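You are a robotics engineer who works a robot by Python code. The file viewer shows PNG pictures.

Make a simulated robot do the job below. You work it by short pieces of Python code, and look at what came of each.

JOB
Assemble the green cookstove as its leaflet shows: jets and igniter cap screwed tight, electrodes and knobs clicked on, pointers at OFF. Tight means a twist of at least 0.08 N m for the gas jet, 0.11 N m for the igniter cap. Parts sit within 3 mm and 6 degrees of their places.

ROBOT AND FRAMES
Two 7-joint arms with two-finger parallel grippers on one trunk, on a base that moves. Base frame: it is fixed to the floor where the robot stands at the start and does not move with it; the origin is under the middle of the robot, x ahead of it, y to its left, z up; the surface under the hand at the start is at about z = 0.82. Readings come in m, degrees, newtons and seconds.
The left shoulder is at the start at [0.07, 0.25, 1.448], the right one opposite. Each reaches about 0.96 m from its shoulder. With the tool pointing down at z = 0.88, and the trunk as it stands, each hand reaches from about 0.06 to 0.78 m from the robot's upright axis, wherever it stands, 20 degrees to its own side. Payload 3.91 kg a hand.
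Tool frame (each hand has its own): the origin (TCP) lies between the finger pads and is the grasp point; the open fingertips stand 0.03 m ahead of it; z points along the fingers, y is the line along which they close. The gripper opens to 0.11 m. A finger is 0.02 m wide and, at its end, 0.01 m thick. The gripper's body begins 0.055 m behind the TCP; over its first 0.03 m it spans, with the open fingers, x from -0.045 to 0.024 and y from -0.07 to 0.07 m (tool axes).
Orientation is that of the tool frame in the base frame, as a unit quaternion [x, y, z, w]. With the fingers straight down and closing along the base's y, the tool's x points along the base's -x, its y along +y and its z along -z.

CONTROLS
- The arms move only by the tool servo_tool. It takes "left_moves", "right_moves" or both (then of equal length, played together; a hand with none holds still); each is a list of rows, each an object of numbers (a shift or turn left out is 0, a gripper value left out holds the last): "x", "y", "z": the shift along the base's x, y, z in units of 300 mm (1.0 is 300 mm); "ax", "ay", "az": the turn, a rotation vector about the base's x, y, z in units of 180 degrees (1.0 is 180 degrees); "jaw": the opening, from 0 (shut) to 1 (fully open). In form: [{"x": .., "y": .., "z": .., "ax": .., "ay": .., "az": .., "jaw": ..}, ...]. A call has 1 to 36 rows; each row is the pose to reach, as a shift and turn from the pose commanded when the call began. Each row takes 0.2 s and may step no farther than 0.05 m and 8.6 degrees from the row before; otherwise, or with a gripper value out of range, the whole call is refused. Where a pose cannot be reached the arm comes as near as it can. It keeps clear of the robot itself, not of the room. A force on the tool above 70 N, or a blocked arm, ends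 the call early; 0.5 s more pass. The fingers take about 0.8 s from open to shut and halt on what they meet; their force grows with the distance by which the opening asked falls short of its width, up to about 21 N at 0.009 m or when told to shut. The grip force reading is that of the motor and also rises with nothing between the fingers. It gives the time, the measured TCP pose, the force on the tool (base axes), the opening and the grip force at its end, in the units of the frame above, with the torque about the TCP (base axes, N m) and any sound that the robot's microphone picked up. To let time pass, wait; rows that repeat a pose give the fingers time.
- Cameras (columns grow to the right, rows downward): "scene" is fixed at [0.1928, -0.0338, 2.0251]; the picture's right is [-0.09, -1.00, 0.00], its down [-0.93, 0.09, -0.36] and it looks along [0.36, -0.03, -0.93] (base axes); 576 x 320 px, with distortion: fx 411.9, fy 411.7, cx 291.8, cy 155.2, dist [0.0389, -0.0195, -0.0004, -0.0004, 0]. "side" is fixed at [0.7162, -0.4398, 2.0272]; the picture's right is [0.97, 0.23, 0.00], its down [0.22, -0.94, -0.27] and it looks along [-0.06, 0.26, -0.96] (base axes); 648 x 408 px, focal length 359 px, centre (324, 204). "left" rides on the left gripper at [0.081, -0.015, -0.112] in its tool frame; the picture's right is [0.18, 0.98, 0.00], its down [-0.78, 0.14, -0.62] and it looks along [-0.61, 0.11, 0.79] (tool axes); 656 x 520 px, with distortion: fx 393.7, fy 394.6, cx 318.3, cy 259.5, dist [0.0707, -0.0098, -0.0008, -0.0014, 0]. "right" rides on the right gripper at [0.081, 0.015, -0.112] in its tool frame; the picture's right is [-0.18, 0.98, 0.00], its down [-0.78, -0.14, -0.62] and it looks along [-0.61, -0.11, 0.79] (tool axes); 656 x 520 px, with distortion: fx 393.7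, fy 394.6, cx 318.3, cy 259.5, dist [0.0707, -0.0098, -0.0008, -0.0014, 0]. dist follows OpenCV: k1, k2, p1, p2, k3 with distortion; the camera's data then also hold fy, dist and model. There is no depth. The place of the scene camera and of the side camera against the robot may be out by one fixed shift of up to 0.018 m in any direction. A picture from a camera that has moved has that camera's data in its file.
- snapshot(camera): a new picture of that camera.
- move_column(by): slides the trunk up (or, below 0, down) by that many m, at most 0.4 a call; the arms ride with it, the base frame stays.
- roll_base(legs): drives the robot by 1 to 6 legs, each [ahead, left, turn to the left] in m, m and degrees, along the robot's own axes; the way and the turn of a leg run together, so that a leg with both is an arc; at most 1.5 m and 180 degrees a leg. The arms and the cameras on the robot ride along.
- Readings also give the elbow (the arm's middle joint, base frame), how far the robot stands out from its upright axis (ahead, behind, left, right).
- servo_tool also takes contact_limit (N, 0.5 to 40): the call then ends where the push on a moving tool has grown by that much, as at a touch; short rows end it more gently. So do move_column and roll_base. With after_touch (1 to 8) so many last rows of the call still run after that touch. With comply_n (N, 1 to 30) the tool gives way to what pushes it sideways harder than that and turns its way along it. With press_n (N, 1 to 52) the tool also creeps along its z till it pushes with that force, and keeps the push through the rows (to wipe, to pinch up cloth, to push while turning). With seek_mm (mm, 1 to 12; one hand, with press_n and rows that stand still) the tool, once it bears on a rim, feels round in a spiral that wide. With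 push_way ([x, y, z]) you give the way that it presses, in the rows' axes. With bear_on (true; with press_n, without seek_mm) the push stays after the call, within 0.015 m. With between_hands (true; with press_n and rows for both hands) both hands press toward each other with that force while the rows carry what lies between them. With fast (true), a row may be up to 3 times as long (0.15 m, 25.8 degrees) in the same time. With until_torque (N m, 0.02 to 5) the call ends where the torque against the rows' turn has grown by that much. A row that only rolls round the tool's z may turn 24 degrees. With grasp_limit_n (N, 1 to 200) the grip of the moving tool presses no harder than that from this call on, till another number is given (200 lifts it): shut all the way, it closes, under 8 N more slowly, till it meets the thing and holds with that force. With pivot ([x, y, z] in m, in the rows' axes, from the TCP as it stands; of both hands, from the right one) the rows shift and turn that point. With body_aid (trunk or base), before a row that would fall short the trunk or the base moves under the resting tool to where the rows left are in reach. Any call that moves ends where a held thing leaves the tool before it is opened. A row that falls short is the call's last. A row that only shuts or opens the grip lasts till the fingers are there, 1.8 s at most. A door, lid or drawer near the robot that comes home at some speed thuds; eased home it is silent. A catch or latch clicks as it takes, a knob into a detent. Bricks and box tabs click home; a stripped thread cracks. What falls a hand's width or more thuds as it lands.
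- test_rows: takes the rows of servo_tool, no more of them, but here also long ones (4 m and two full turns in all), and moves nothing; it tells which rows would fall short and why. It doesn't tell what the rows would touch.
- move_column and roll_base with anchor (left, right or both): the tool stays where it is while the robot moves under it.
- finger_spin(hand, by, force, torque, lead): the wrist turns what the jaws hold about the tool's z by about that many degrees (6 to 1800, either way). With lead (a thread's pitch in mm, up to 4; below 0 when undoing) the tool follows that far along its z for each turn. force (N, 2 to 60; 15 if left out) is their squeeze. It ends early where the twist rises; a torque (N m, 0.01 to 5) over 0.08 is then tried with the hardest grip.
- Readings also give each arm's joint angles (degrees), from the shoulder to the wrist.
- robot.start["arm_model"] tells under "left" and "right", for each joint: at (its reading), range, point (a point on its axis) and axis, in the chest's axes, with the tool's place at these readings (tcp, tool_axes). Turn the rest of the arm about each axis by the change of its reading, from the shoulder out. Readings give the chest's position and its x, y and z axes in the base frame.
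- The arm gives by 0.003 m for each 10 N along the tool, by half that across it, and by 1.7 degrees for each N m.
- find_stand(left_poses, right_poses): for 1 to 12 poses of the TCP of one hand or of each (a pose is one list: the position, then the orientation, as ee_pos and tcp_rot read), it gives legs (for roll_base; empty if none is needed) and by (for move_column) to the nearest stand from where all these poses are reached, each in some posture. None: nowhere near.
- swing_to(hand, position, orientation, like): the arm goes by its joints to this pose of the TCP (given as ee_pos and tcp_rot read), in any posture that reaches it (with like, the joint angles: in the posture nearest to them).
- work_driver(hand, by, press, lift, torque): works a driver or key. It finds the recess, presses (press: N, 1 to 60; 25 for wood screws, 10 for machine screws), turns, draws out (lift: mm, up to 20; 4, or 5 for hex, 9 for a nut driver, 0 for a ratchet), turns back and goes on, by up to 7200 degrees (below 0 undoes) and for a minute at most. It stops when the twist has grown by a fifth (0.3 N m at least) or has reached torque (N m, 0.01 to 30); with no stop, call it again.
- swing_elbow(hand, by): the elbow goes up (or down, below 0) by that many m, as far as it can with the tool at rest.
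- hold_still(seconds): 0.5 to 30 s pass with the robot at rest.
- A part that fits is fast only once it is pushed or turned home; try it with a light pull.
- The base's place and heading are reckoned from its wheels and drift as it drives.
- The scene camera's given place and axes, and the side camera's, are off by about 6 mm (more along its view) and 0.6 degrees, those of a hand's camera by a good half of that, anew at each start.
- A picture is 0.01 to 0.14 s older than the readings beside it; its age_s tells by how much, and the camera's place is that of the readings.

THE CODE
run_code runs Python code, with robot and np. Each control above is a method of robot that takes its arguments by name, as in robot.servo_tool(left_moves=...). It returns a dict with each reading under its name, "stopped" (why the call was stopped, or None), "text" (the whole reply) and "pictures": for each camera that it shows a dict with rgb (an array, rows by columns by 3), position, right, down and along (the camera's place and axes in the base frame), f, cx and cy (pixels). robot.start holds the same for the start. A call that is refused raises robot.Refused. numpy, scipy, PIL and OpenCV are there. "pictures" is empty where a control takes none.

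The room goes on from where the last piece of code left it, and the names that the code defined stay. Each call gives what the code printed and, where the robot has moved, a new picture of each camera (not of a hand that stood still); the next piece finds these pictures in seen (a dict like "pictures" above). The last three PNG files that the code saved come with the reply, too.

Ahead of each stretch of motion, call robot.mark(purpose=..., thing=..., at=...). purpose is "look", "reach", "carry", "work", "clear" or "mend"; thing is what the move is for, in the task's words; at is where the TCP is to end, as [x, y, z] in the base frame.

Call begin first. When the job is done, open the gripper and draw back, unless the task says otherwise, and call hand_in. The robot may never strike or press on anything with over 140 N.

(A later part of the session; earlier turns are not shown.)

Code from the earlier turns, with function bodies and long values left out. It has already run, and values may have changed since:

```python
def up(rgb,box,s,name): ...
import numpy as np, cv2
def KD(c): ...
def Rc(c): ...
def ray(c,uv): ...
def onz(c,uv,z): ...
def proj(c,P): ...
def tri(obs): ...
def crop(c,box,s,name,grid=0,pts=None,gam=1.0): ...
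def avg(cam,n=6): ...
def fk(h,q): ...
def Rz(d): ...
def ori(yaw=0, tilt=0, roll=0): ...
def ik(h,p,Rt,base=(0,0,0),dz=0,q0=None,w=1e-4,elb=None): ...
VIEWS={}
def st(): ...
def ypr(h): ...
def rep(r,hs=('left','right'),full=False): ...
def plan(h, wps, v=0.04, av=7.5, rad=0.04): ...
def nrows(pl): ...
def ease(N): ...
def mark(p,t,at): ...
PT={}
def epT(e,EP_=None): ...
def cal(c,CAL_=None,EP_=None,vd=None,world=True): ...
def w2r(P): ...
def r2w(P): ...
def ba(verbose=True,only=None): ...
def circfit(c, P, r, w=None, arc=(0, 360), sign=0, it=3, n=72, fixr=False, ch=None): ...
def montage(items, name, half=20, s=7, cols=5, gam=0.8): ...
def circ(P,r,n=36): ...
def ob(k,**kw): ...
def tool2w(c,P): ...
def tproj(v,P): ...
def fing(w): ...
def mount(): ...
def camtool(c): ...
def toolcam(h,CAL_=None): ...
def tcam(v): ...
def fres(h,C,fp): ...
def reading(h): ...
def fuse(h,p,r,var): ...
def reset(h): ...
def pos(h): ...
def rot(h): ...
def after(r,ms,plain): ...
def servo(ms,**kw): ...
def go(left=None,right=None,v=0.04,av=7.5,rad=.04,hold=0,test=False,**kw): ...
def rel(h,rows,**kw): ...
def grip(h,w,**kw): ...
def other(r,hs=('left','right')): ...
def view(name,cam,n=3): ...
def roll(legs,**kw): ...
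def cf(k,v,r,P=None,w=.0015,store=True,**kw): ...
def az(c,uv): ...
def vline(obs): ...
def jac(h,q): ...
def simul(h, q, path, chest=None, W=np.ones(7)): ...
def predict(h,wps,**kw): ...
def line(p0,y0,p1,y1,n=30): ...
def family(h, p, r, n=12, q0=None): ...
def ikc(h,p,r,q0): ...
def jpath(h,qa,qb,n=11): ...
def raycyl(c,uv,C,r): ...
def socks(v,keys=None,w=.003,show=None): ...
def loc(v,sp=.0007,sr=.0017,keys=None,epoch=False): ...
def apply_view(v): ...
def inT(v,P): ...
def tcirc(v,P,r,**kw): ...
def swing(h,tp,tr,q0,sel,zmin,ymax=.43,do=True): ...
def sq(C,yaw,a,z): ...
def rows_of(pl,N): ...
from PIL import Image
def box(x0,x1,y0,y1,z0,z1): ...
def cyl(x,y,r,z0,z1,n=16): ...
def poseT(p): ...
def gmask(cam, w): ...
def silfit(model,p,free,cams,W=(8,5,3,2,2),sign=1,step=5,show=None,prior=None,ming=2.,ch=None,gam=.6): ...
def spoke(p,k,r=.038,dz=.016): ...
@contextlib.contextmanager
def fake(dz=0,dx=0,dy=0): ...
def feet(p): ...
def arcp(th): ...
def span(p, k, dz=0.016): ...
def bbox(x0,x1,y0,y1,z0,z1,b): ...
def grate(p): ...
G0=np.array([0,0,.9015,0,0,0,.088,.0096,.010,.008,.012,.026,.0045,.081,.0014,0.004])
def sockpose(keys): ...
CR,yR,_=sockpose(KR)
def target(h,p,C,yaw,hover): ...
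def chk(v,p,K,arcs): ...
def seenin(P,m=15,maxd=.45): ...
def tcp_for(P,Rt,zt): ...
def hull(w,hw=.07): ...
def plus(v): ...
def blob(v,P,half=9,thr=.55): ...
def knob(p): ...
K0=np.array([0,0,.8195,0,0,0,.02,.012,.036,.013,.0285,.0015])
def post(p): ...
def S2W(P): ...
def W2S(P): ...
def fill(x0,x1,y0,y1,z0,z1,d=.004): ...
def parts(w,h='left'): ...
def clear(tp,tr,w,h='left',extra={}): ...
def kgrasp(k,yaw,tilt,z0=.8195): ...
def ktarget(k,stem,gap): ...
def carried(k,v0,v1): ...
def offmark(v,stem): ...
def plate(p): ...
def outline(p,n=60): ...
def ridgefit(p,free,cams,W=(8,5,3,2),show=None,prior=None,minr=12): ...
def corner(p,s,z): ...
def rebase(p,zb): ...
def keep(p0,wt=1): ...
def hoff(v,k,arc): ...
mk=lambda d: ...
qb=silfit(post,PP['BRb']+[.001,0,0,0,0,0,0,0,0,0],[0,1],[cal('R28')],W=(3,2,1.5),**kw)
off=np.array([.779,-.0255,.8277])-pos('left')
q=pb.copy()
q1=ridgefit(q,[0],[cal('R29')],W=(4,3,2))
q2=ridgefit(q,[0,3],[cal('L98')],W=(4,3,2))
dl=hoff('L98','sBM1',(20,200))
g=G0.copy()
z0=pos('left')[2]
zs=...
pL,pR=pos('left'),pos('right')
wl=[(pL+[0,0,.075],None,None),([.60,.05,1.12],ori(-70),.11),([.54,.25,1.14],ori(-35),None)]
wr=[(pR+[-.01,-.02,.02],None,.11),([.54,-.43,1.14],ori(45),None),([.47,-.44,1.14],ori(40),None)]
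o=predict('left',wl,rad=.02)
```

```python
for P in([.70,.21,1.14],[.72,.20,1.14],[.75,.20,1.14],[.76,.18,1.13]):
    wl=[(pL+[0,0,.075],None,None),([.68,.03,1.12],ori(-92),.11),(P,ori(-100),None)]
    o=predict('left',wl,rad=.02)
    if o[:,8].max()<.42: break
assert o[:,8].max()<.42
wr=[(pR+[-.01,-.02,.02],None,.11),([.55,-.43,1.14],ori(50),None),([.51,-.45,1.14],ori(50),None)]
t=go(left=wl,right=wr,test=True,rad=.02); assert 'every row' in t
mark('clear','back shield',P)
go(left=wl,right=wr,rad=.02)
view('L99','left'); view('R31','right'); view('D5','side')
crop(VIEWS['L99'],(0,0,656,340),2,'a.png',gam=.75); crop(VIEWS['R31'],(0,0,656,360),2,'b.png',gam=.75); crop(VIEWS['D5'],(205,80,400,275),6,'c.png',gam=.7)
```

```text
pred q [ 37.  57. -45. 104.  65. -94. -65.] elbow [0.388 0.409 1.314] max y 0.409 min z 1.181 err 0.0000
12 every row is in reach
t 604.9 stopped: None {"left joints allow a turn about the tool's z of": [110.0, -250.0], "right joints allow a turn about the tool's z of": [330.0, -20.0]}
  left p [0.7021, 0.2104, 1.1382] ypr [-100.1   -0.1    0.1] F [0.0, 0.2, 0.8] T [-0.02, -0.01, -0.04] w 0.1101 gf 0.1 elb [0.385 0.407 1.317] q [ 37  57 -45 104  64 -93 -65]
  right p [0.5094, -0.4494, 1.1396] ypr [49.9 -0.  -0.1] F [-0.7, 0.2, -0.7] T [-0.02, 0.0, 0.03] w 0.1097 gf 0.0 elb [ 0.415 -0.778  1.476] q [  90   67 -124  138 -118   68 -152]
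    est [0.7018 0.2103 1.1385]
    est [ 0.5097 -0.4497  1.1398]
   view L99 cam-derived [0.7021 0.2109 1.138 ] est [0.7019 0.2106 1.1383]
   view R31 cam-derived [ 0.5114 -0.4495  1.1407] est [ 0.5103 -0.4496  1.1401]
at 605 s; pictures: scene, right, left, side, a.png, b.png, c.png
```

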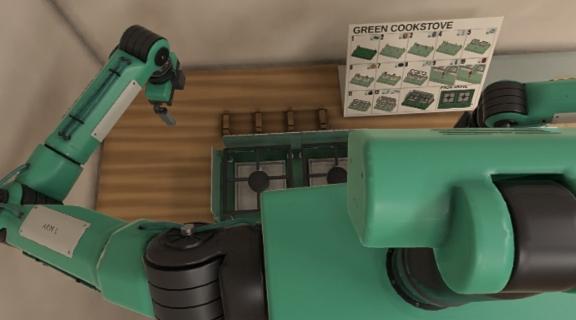

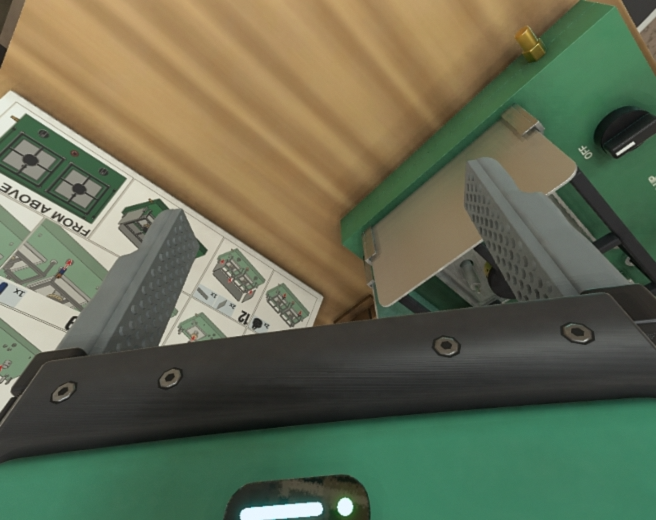

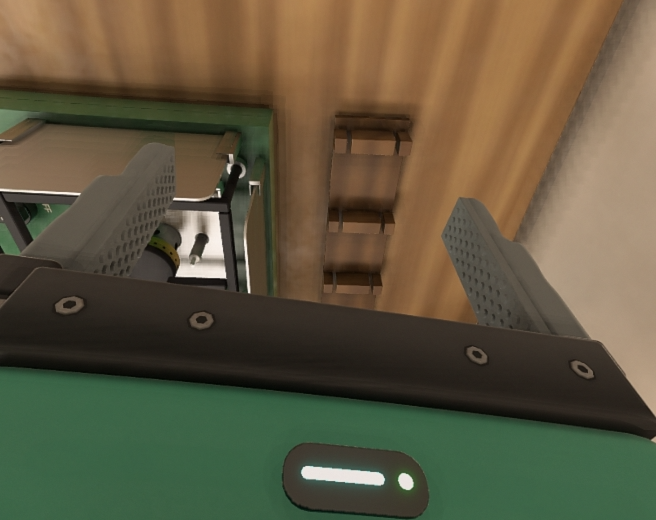

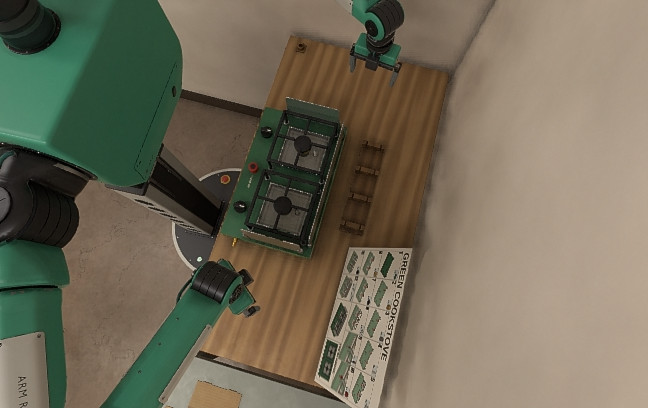

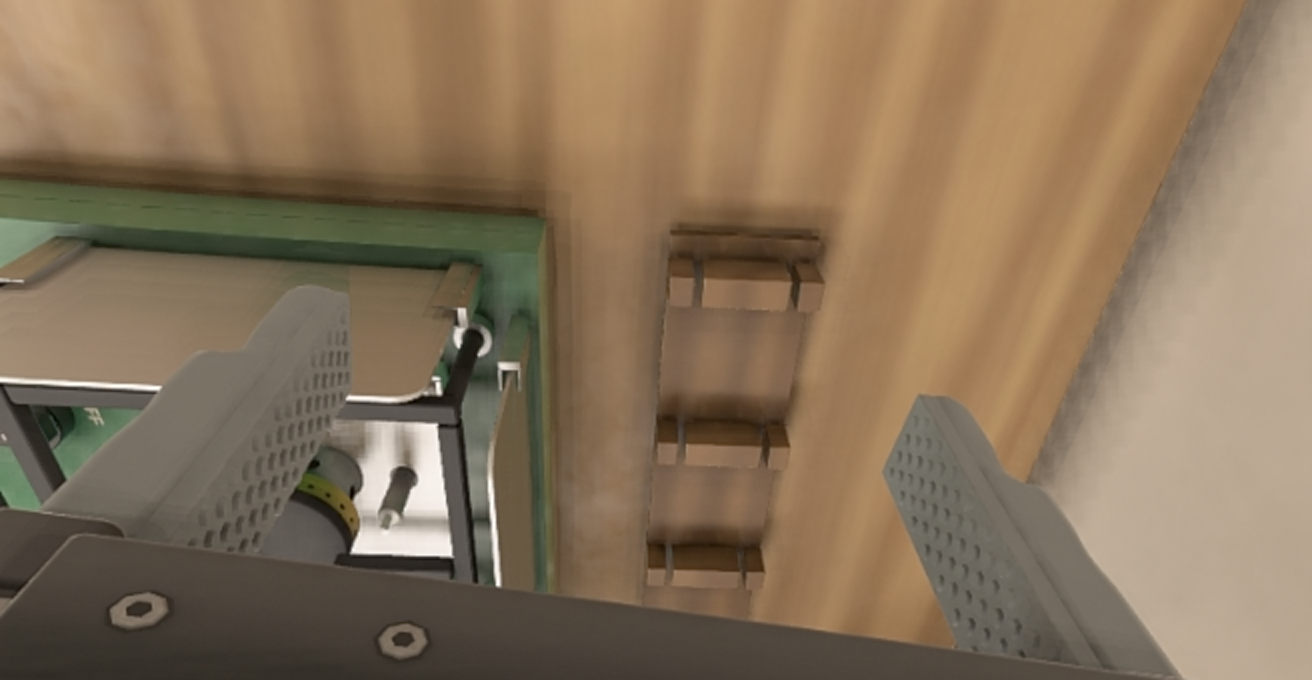

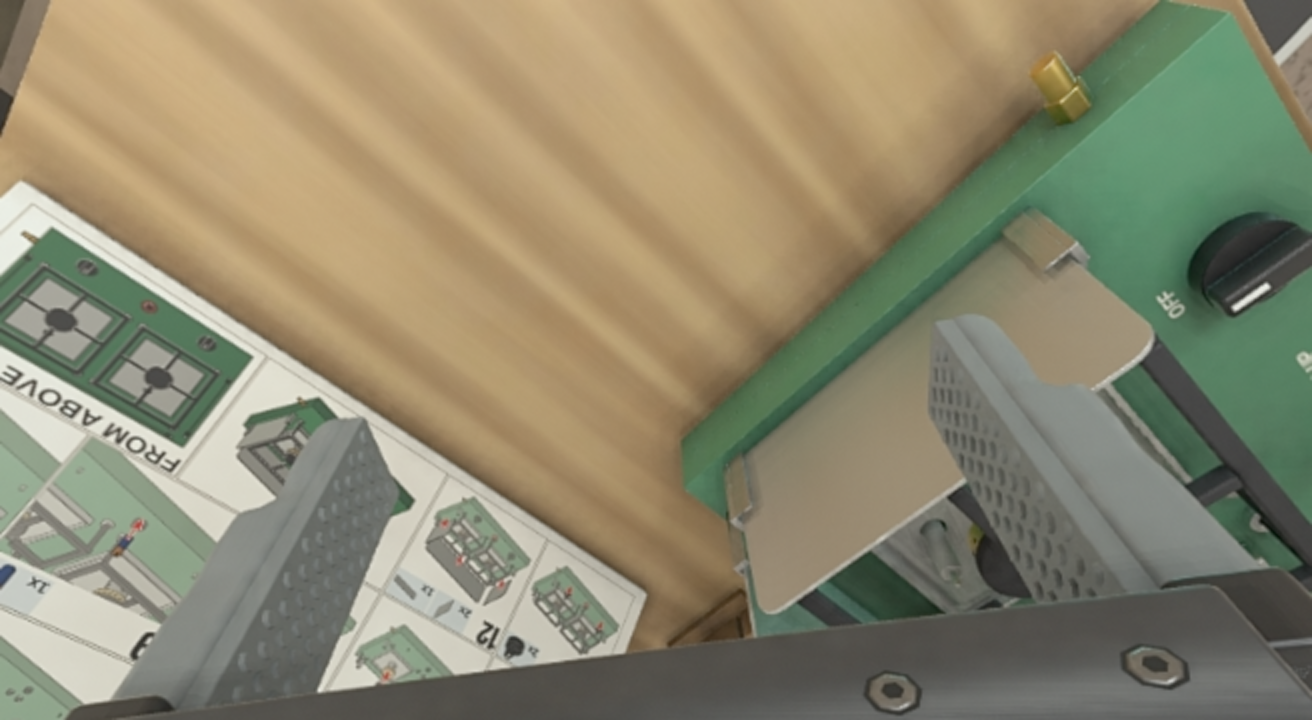

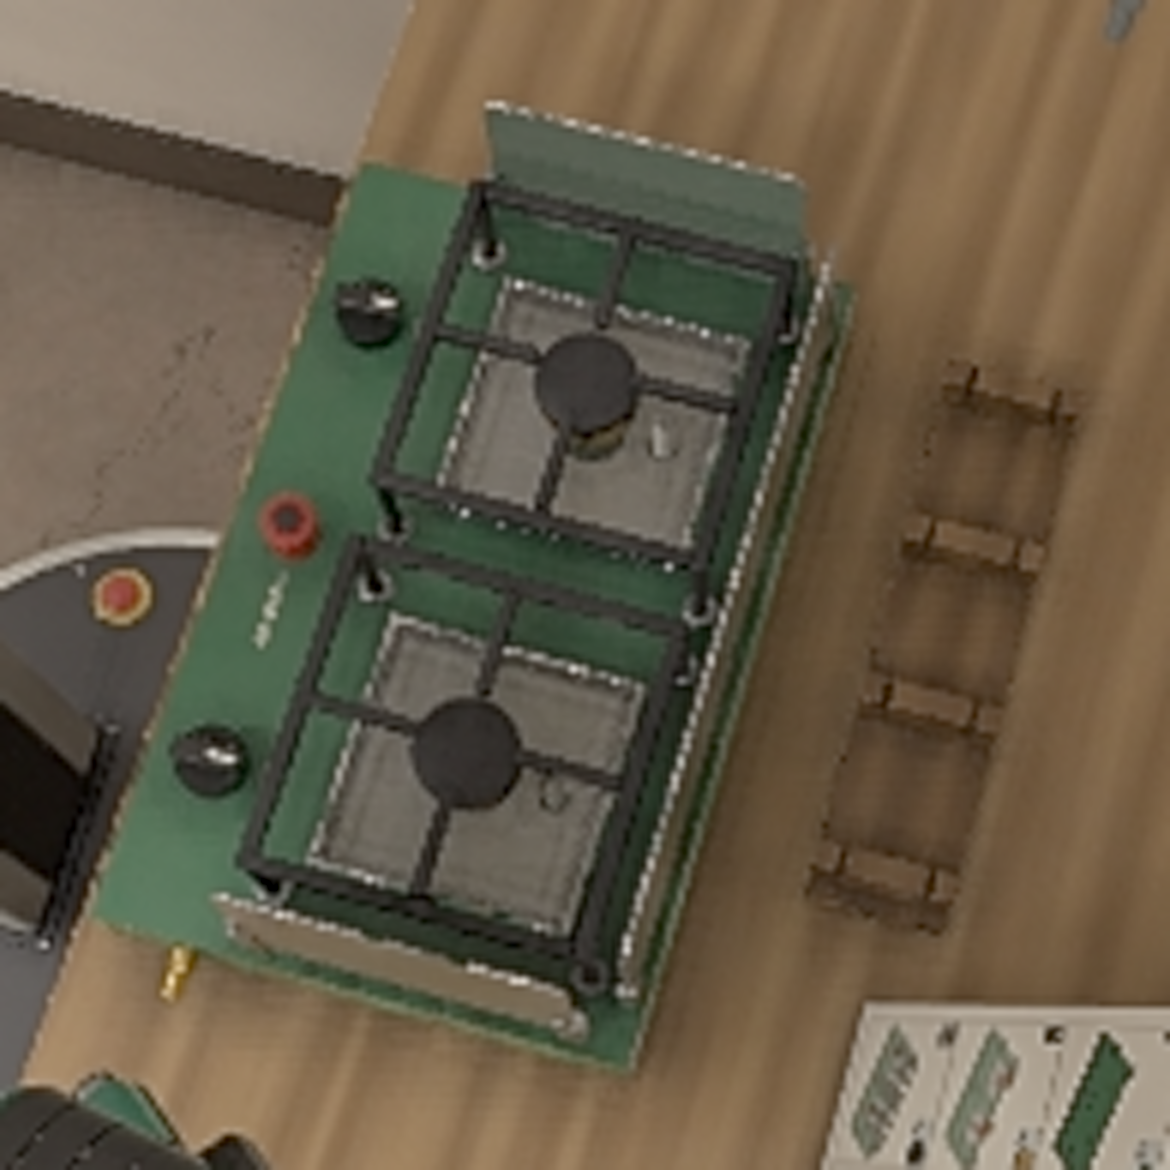

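```python
for nm,Ps,yw,L,vs in(('left',[0,.224,.8797],-2.3,.18,['L99']),('right',[0,-.224,.8797],-2.3,.18,['R31','R30']),('back',[.1112,0,.8797],87.7,.3996,['L99','R31'])):
    q=np.array([*S2W(Ps),yw,0,0,L,.122,.003,.014,.003]); print(nm)
    q=ridgefit(q,[5],[cal(v) for v in vs],W=(5,3,2))
p=K0.copy(); p[:4]=[*PT['stemR'][:2],.880,-2.3]
silfit(knob,p,[0,1,3],[cal('R31')],W=(4,3,2),step=2)
a=crop(VIEWS['S0'],(0,0,576,320),2,None); b=crop(view('S2','scene'),(0,0,576,320),2,None); Image.fromarray(np.vstack([a,b])).save('a.png')
crop(VIEWS['L99'],(190,120,290,230),9,'b.png',gam=.75)
```

```text
left
fit [ 0.5355  0.1491  0.8797 -2.3     0.     -0.5476  0.18    0.122   0.003   0.014   0.003 ] top [0.5355 0.1503 1.0017] n [39] med 0.08 sd [0.06]
right
fit [ 0.5175 -0.2985  0.8797 -2.3     0.     -0.3591  0.18    0.122   0.003   0.014   0.003 ] top [ 0.5175 -0.2978  1.0017] n [80, 63] med 0.20 sd [0.04]
back
fit [ 0.6376 -0.0792  0.8797 87.7     0.      0.805   0.3996  0.122   0.003   0.014   0.003 ] top [ 0.6393 -0.0792  1.0017] n [31, 14] med 0.19 sd [0.09]
fit [ 0.3799 -0.2066  0.88   -1.6215  0.      0.      0.0198  0.0132  0.0386  0.013   0.0272  0.0015] n 56 med 0.18 sd [0.15 0.12 2.  ]
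at 605 s; pictures: a.png, b.png
```

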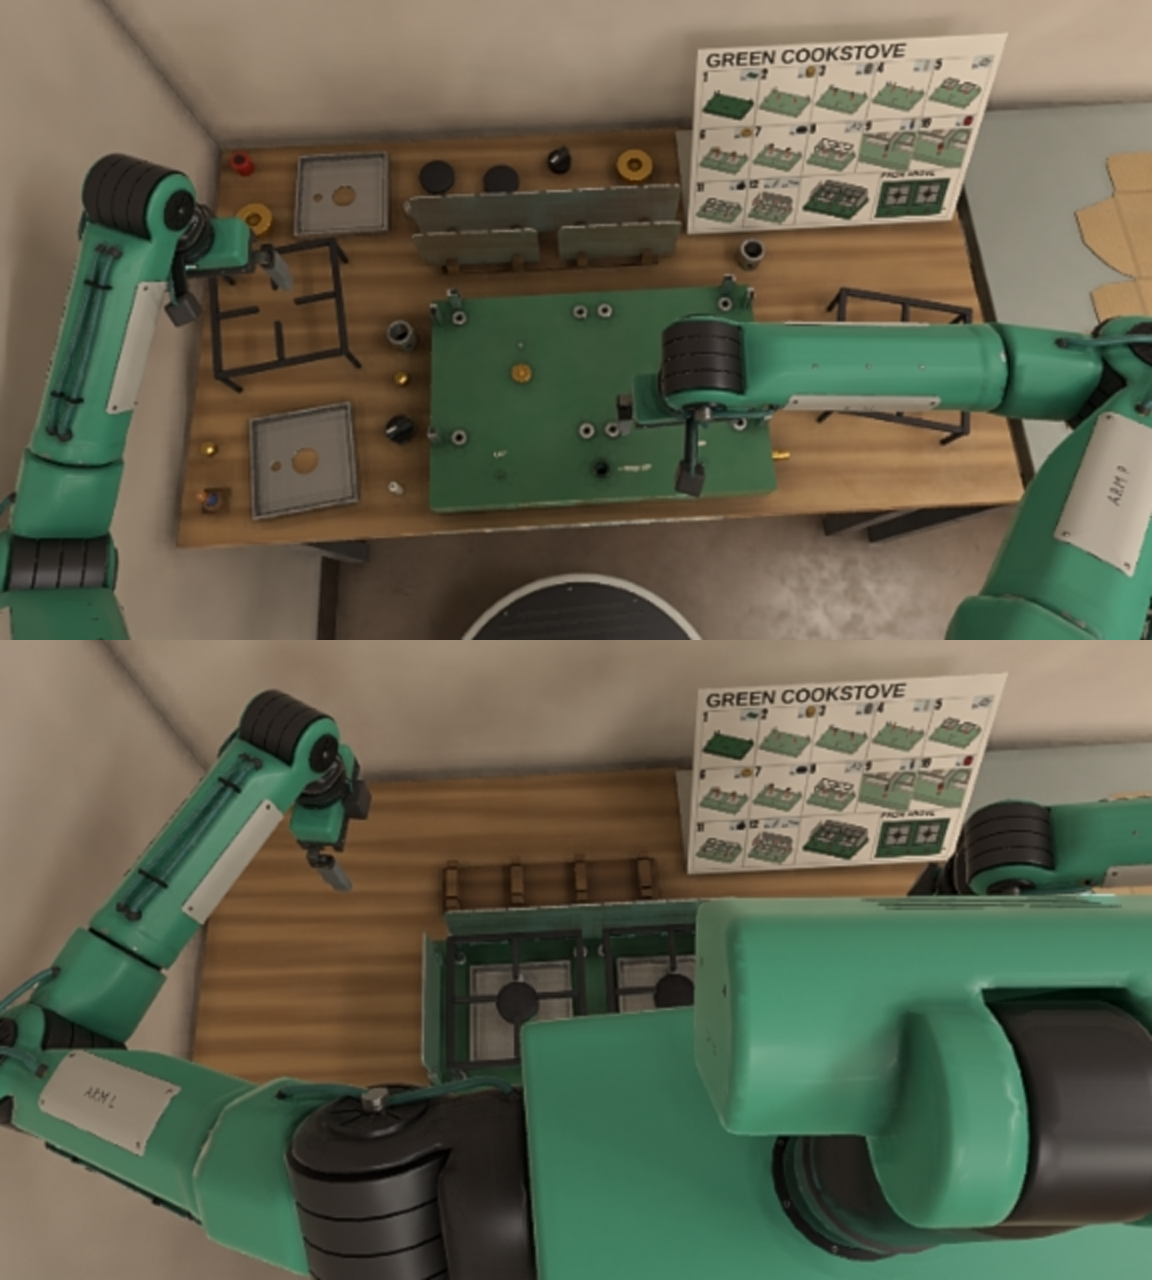

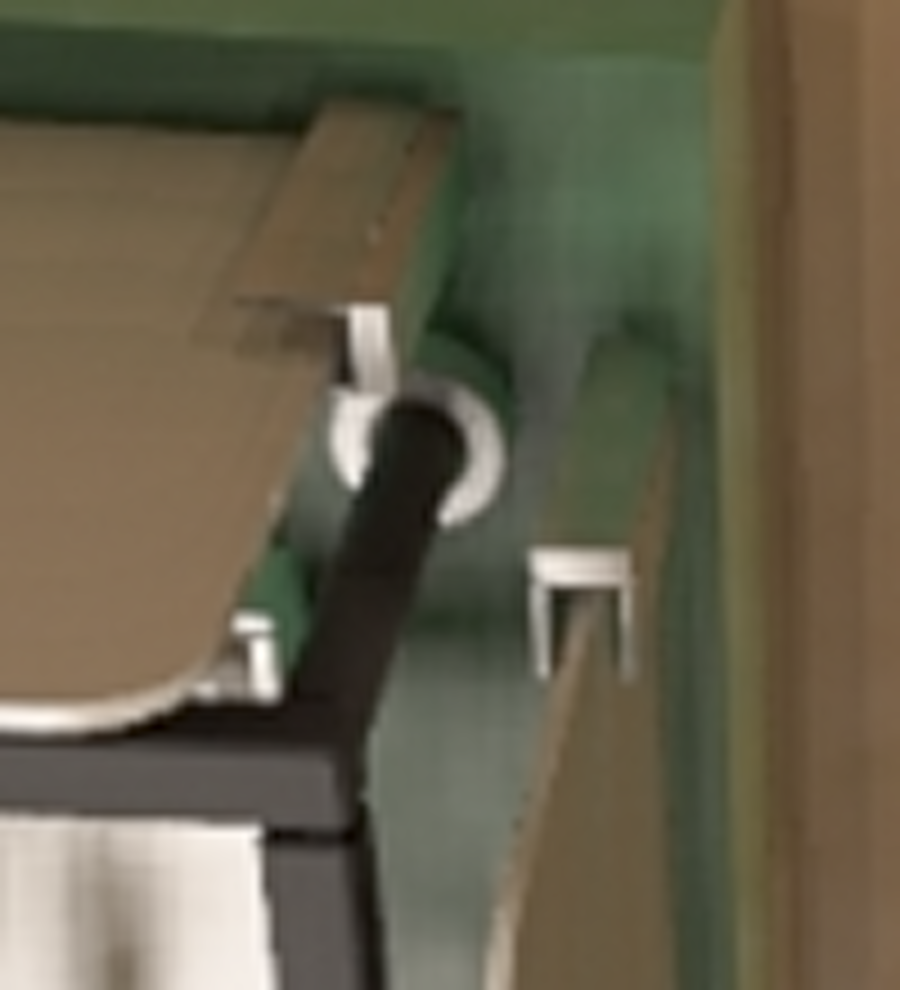

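Request:
hand_in()

```text
Handed in.
```

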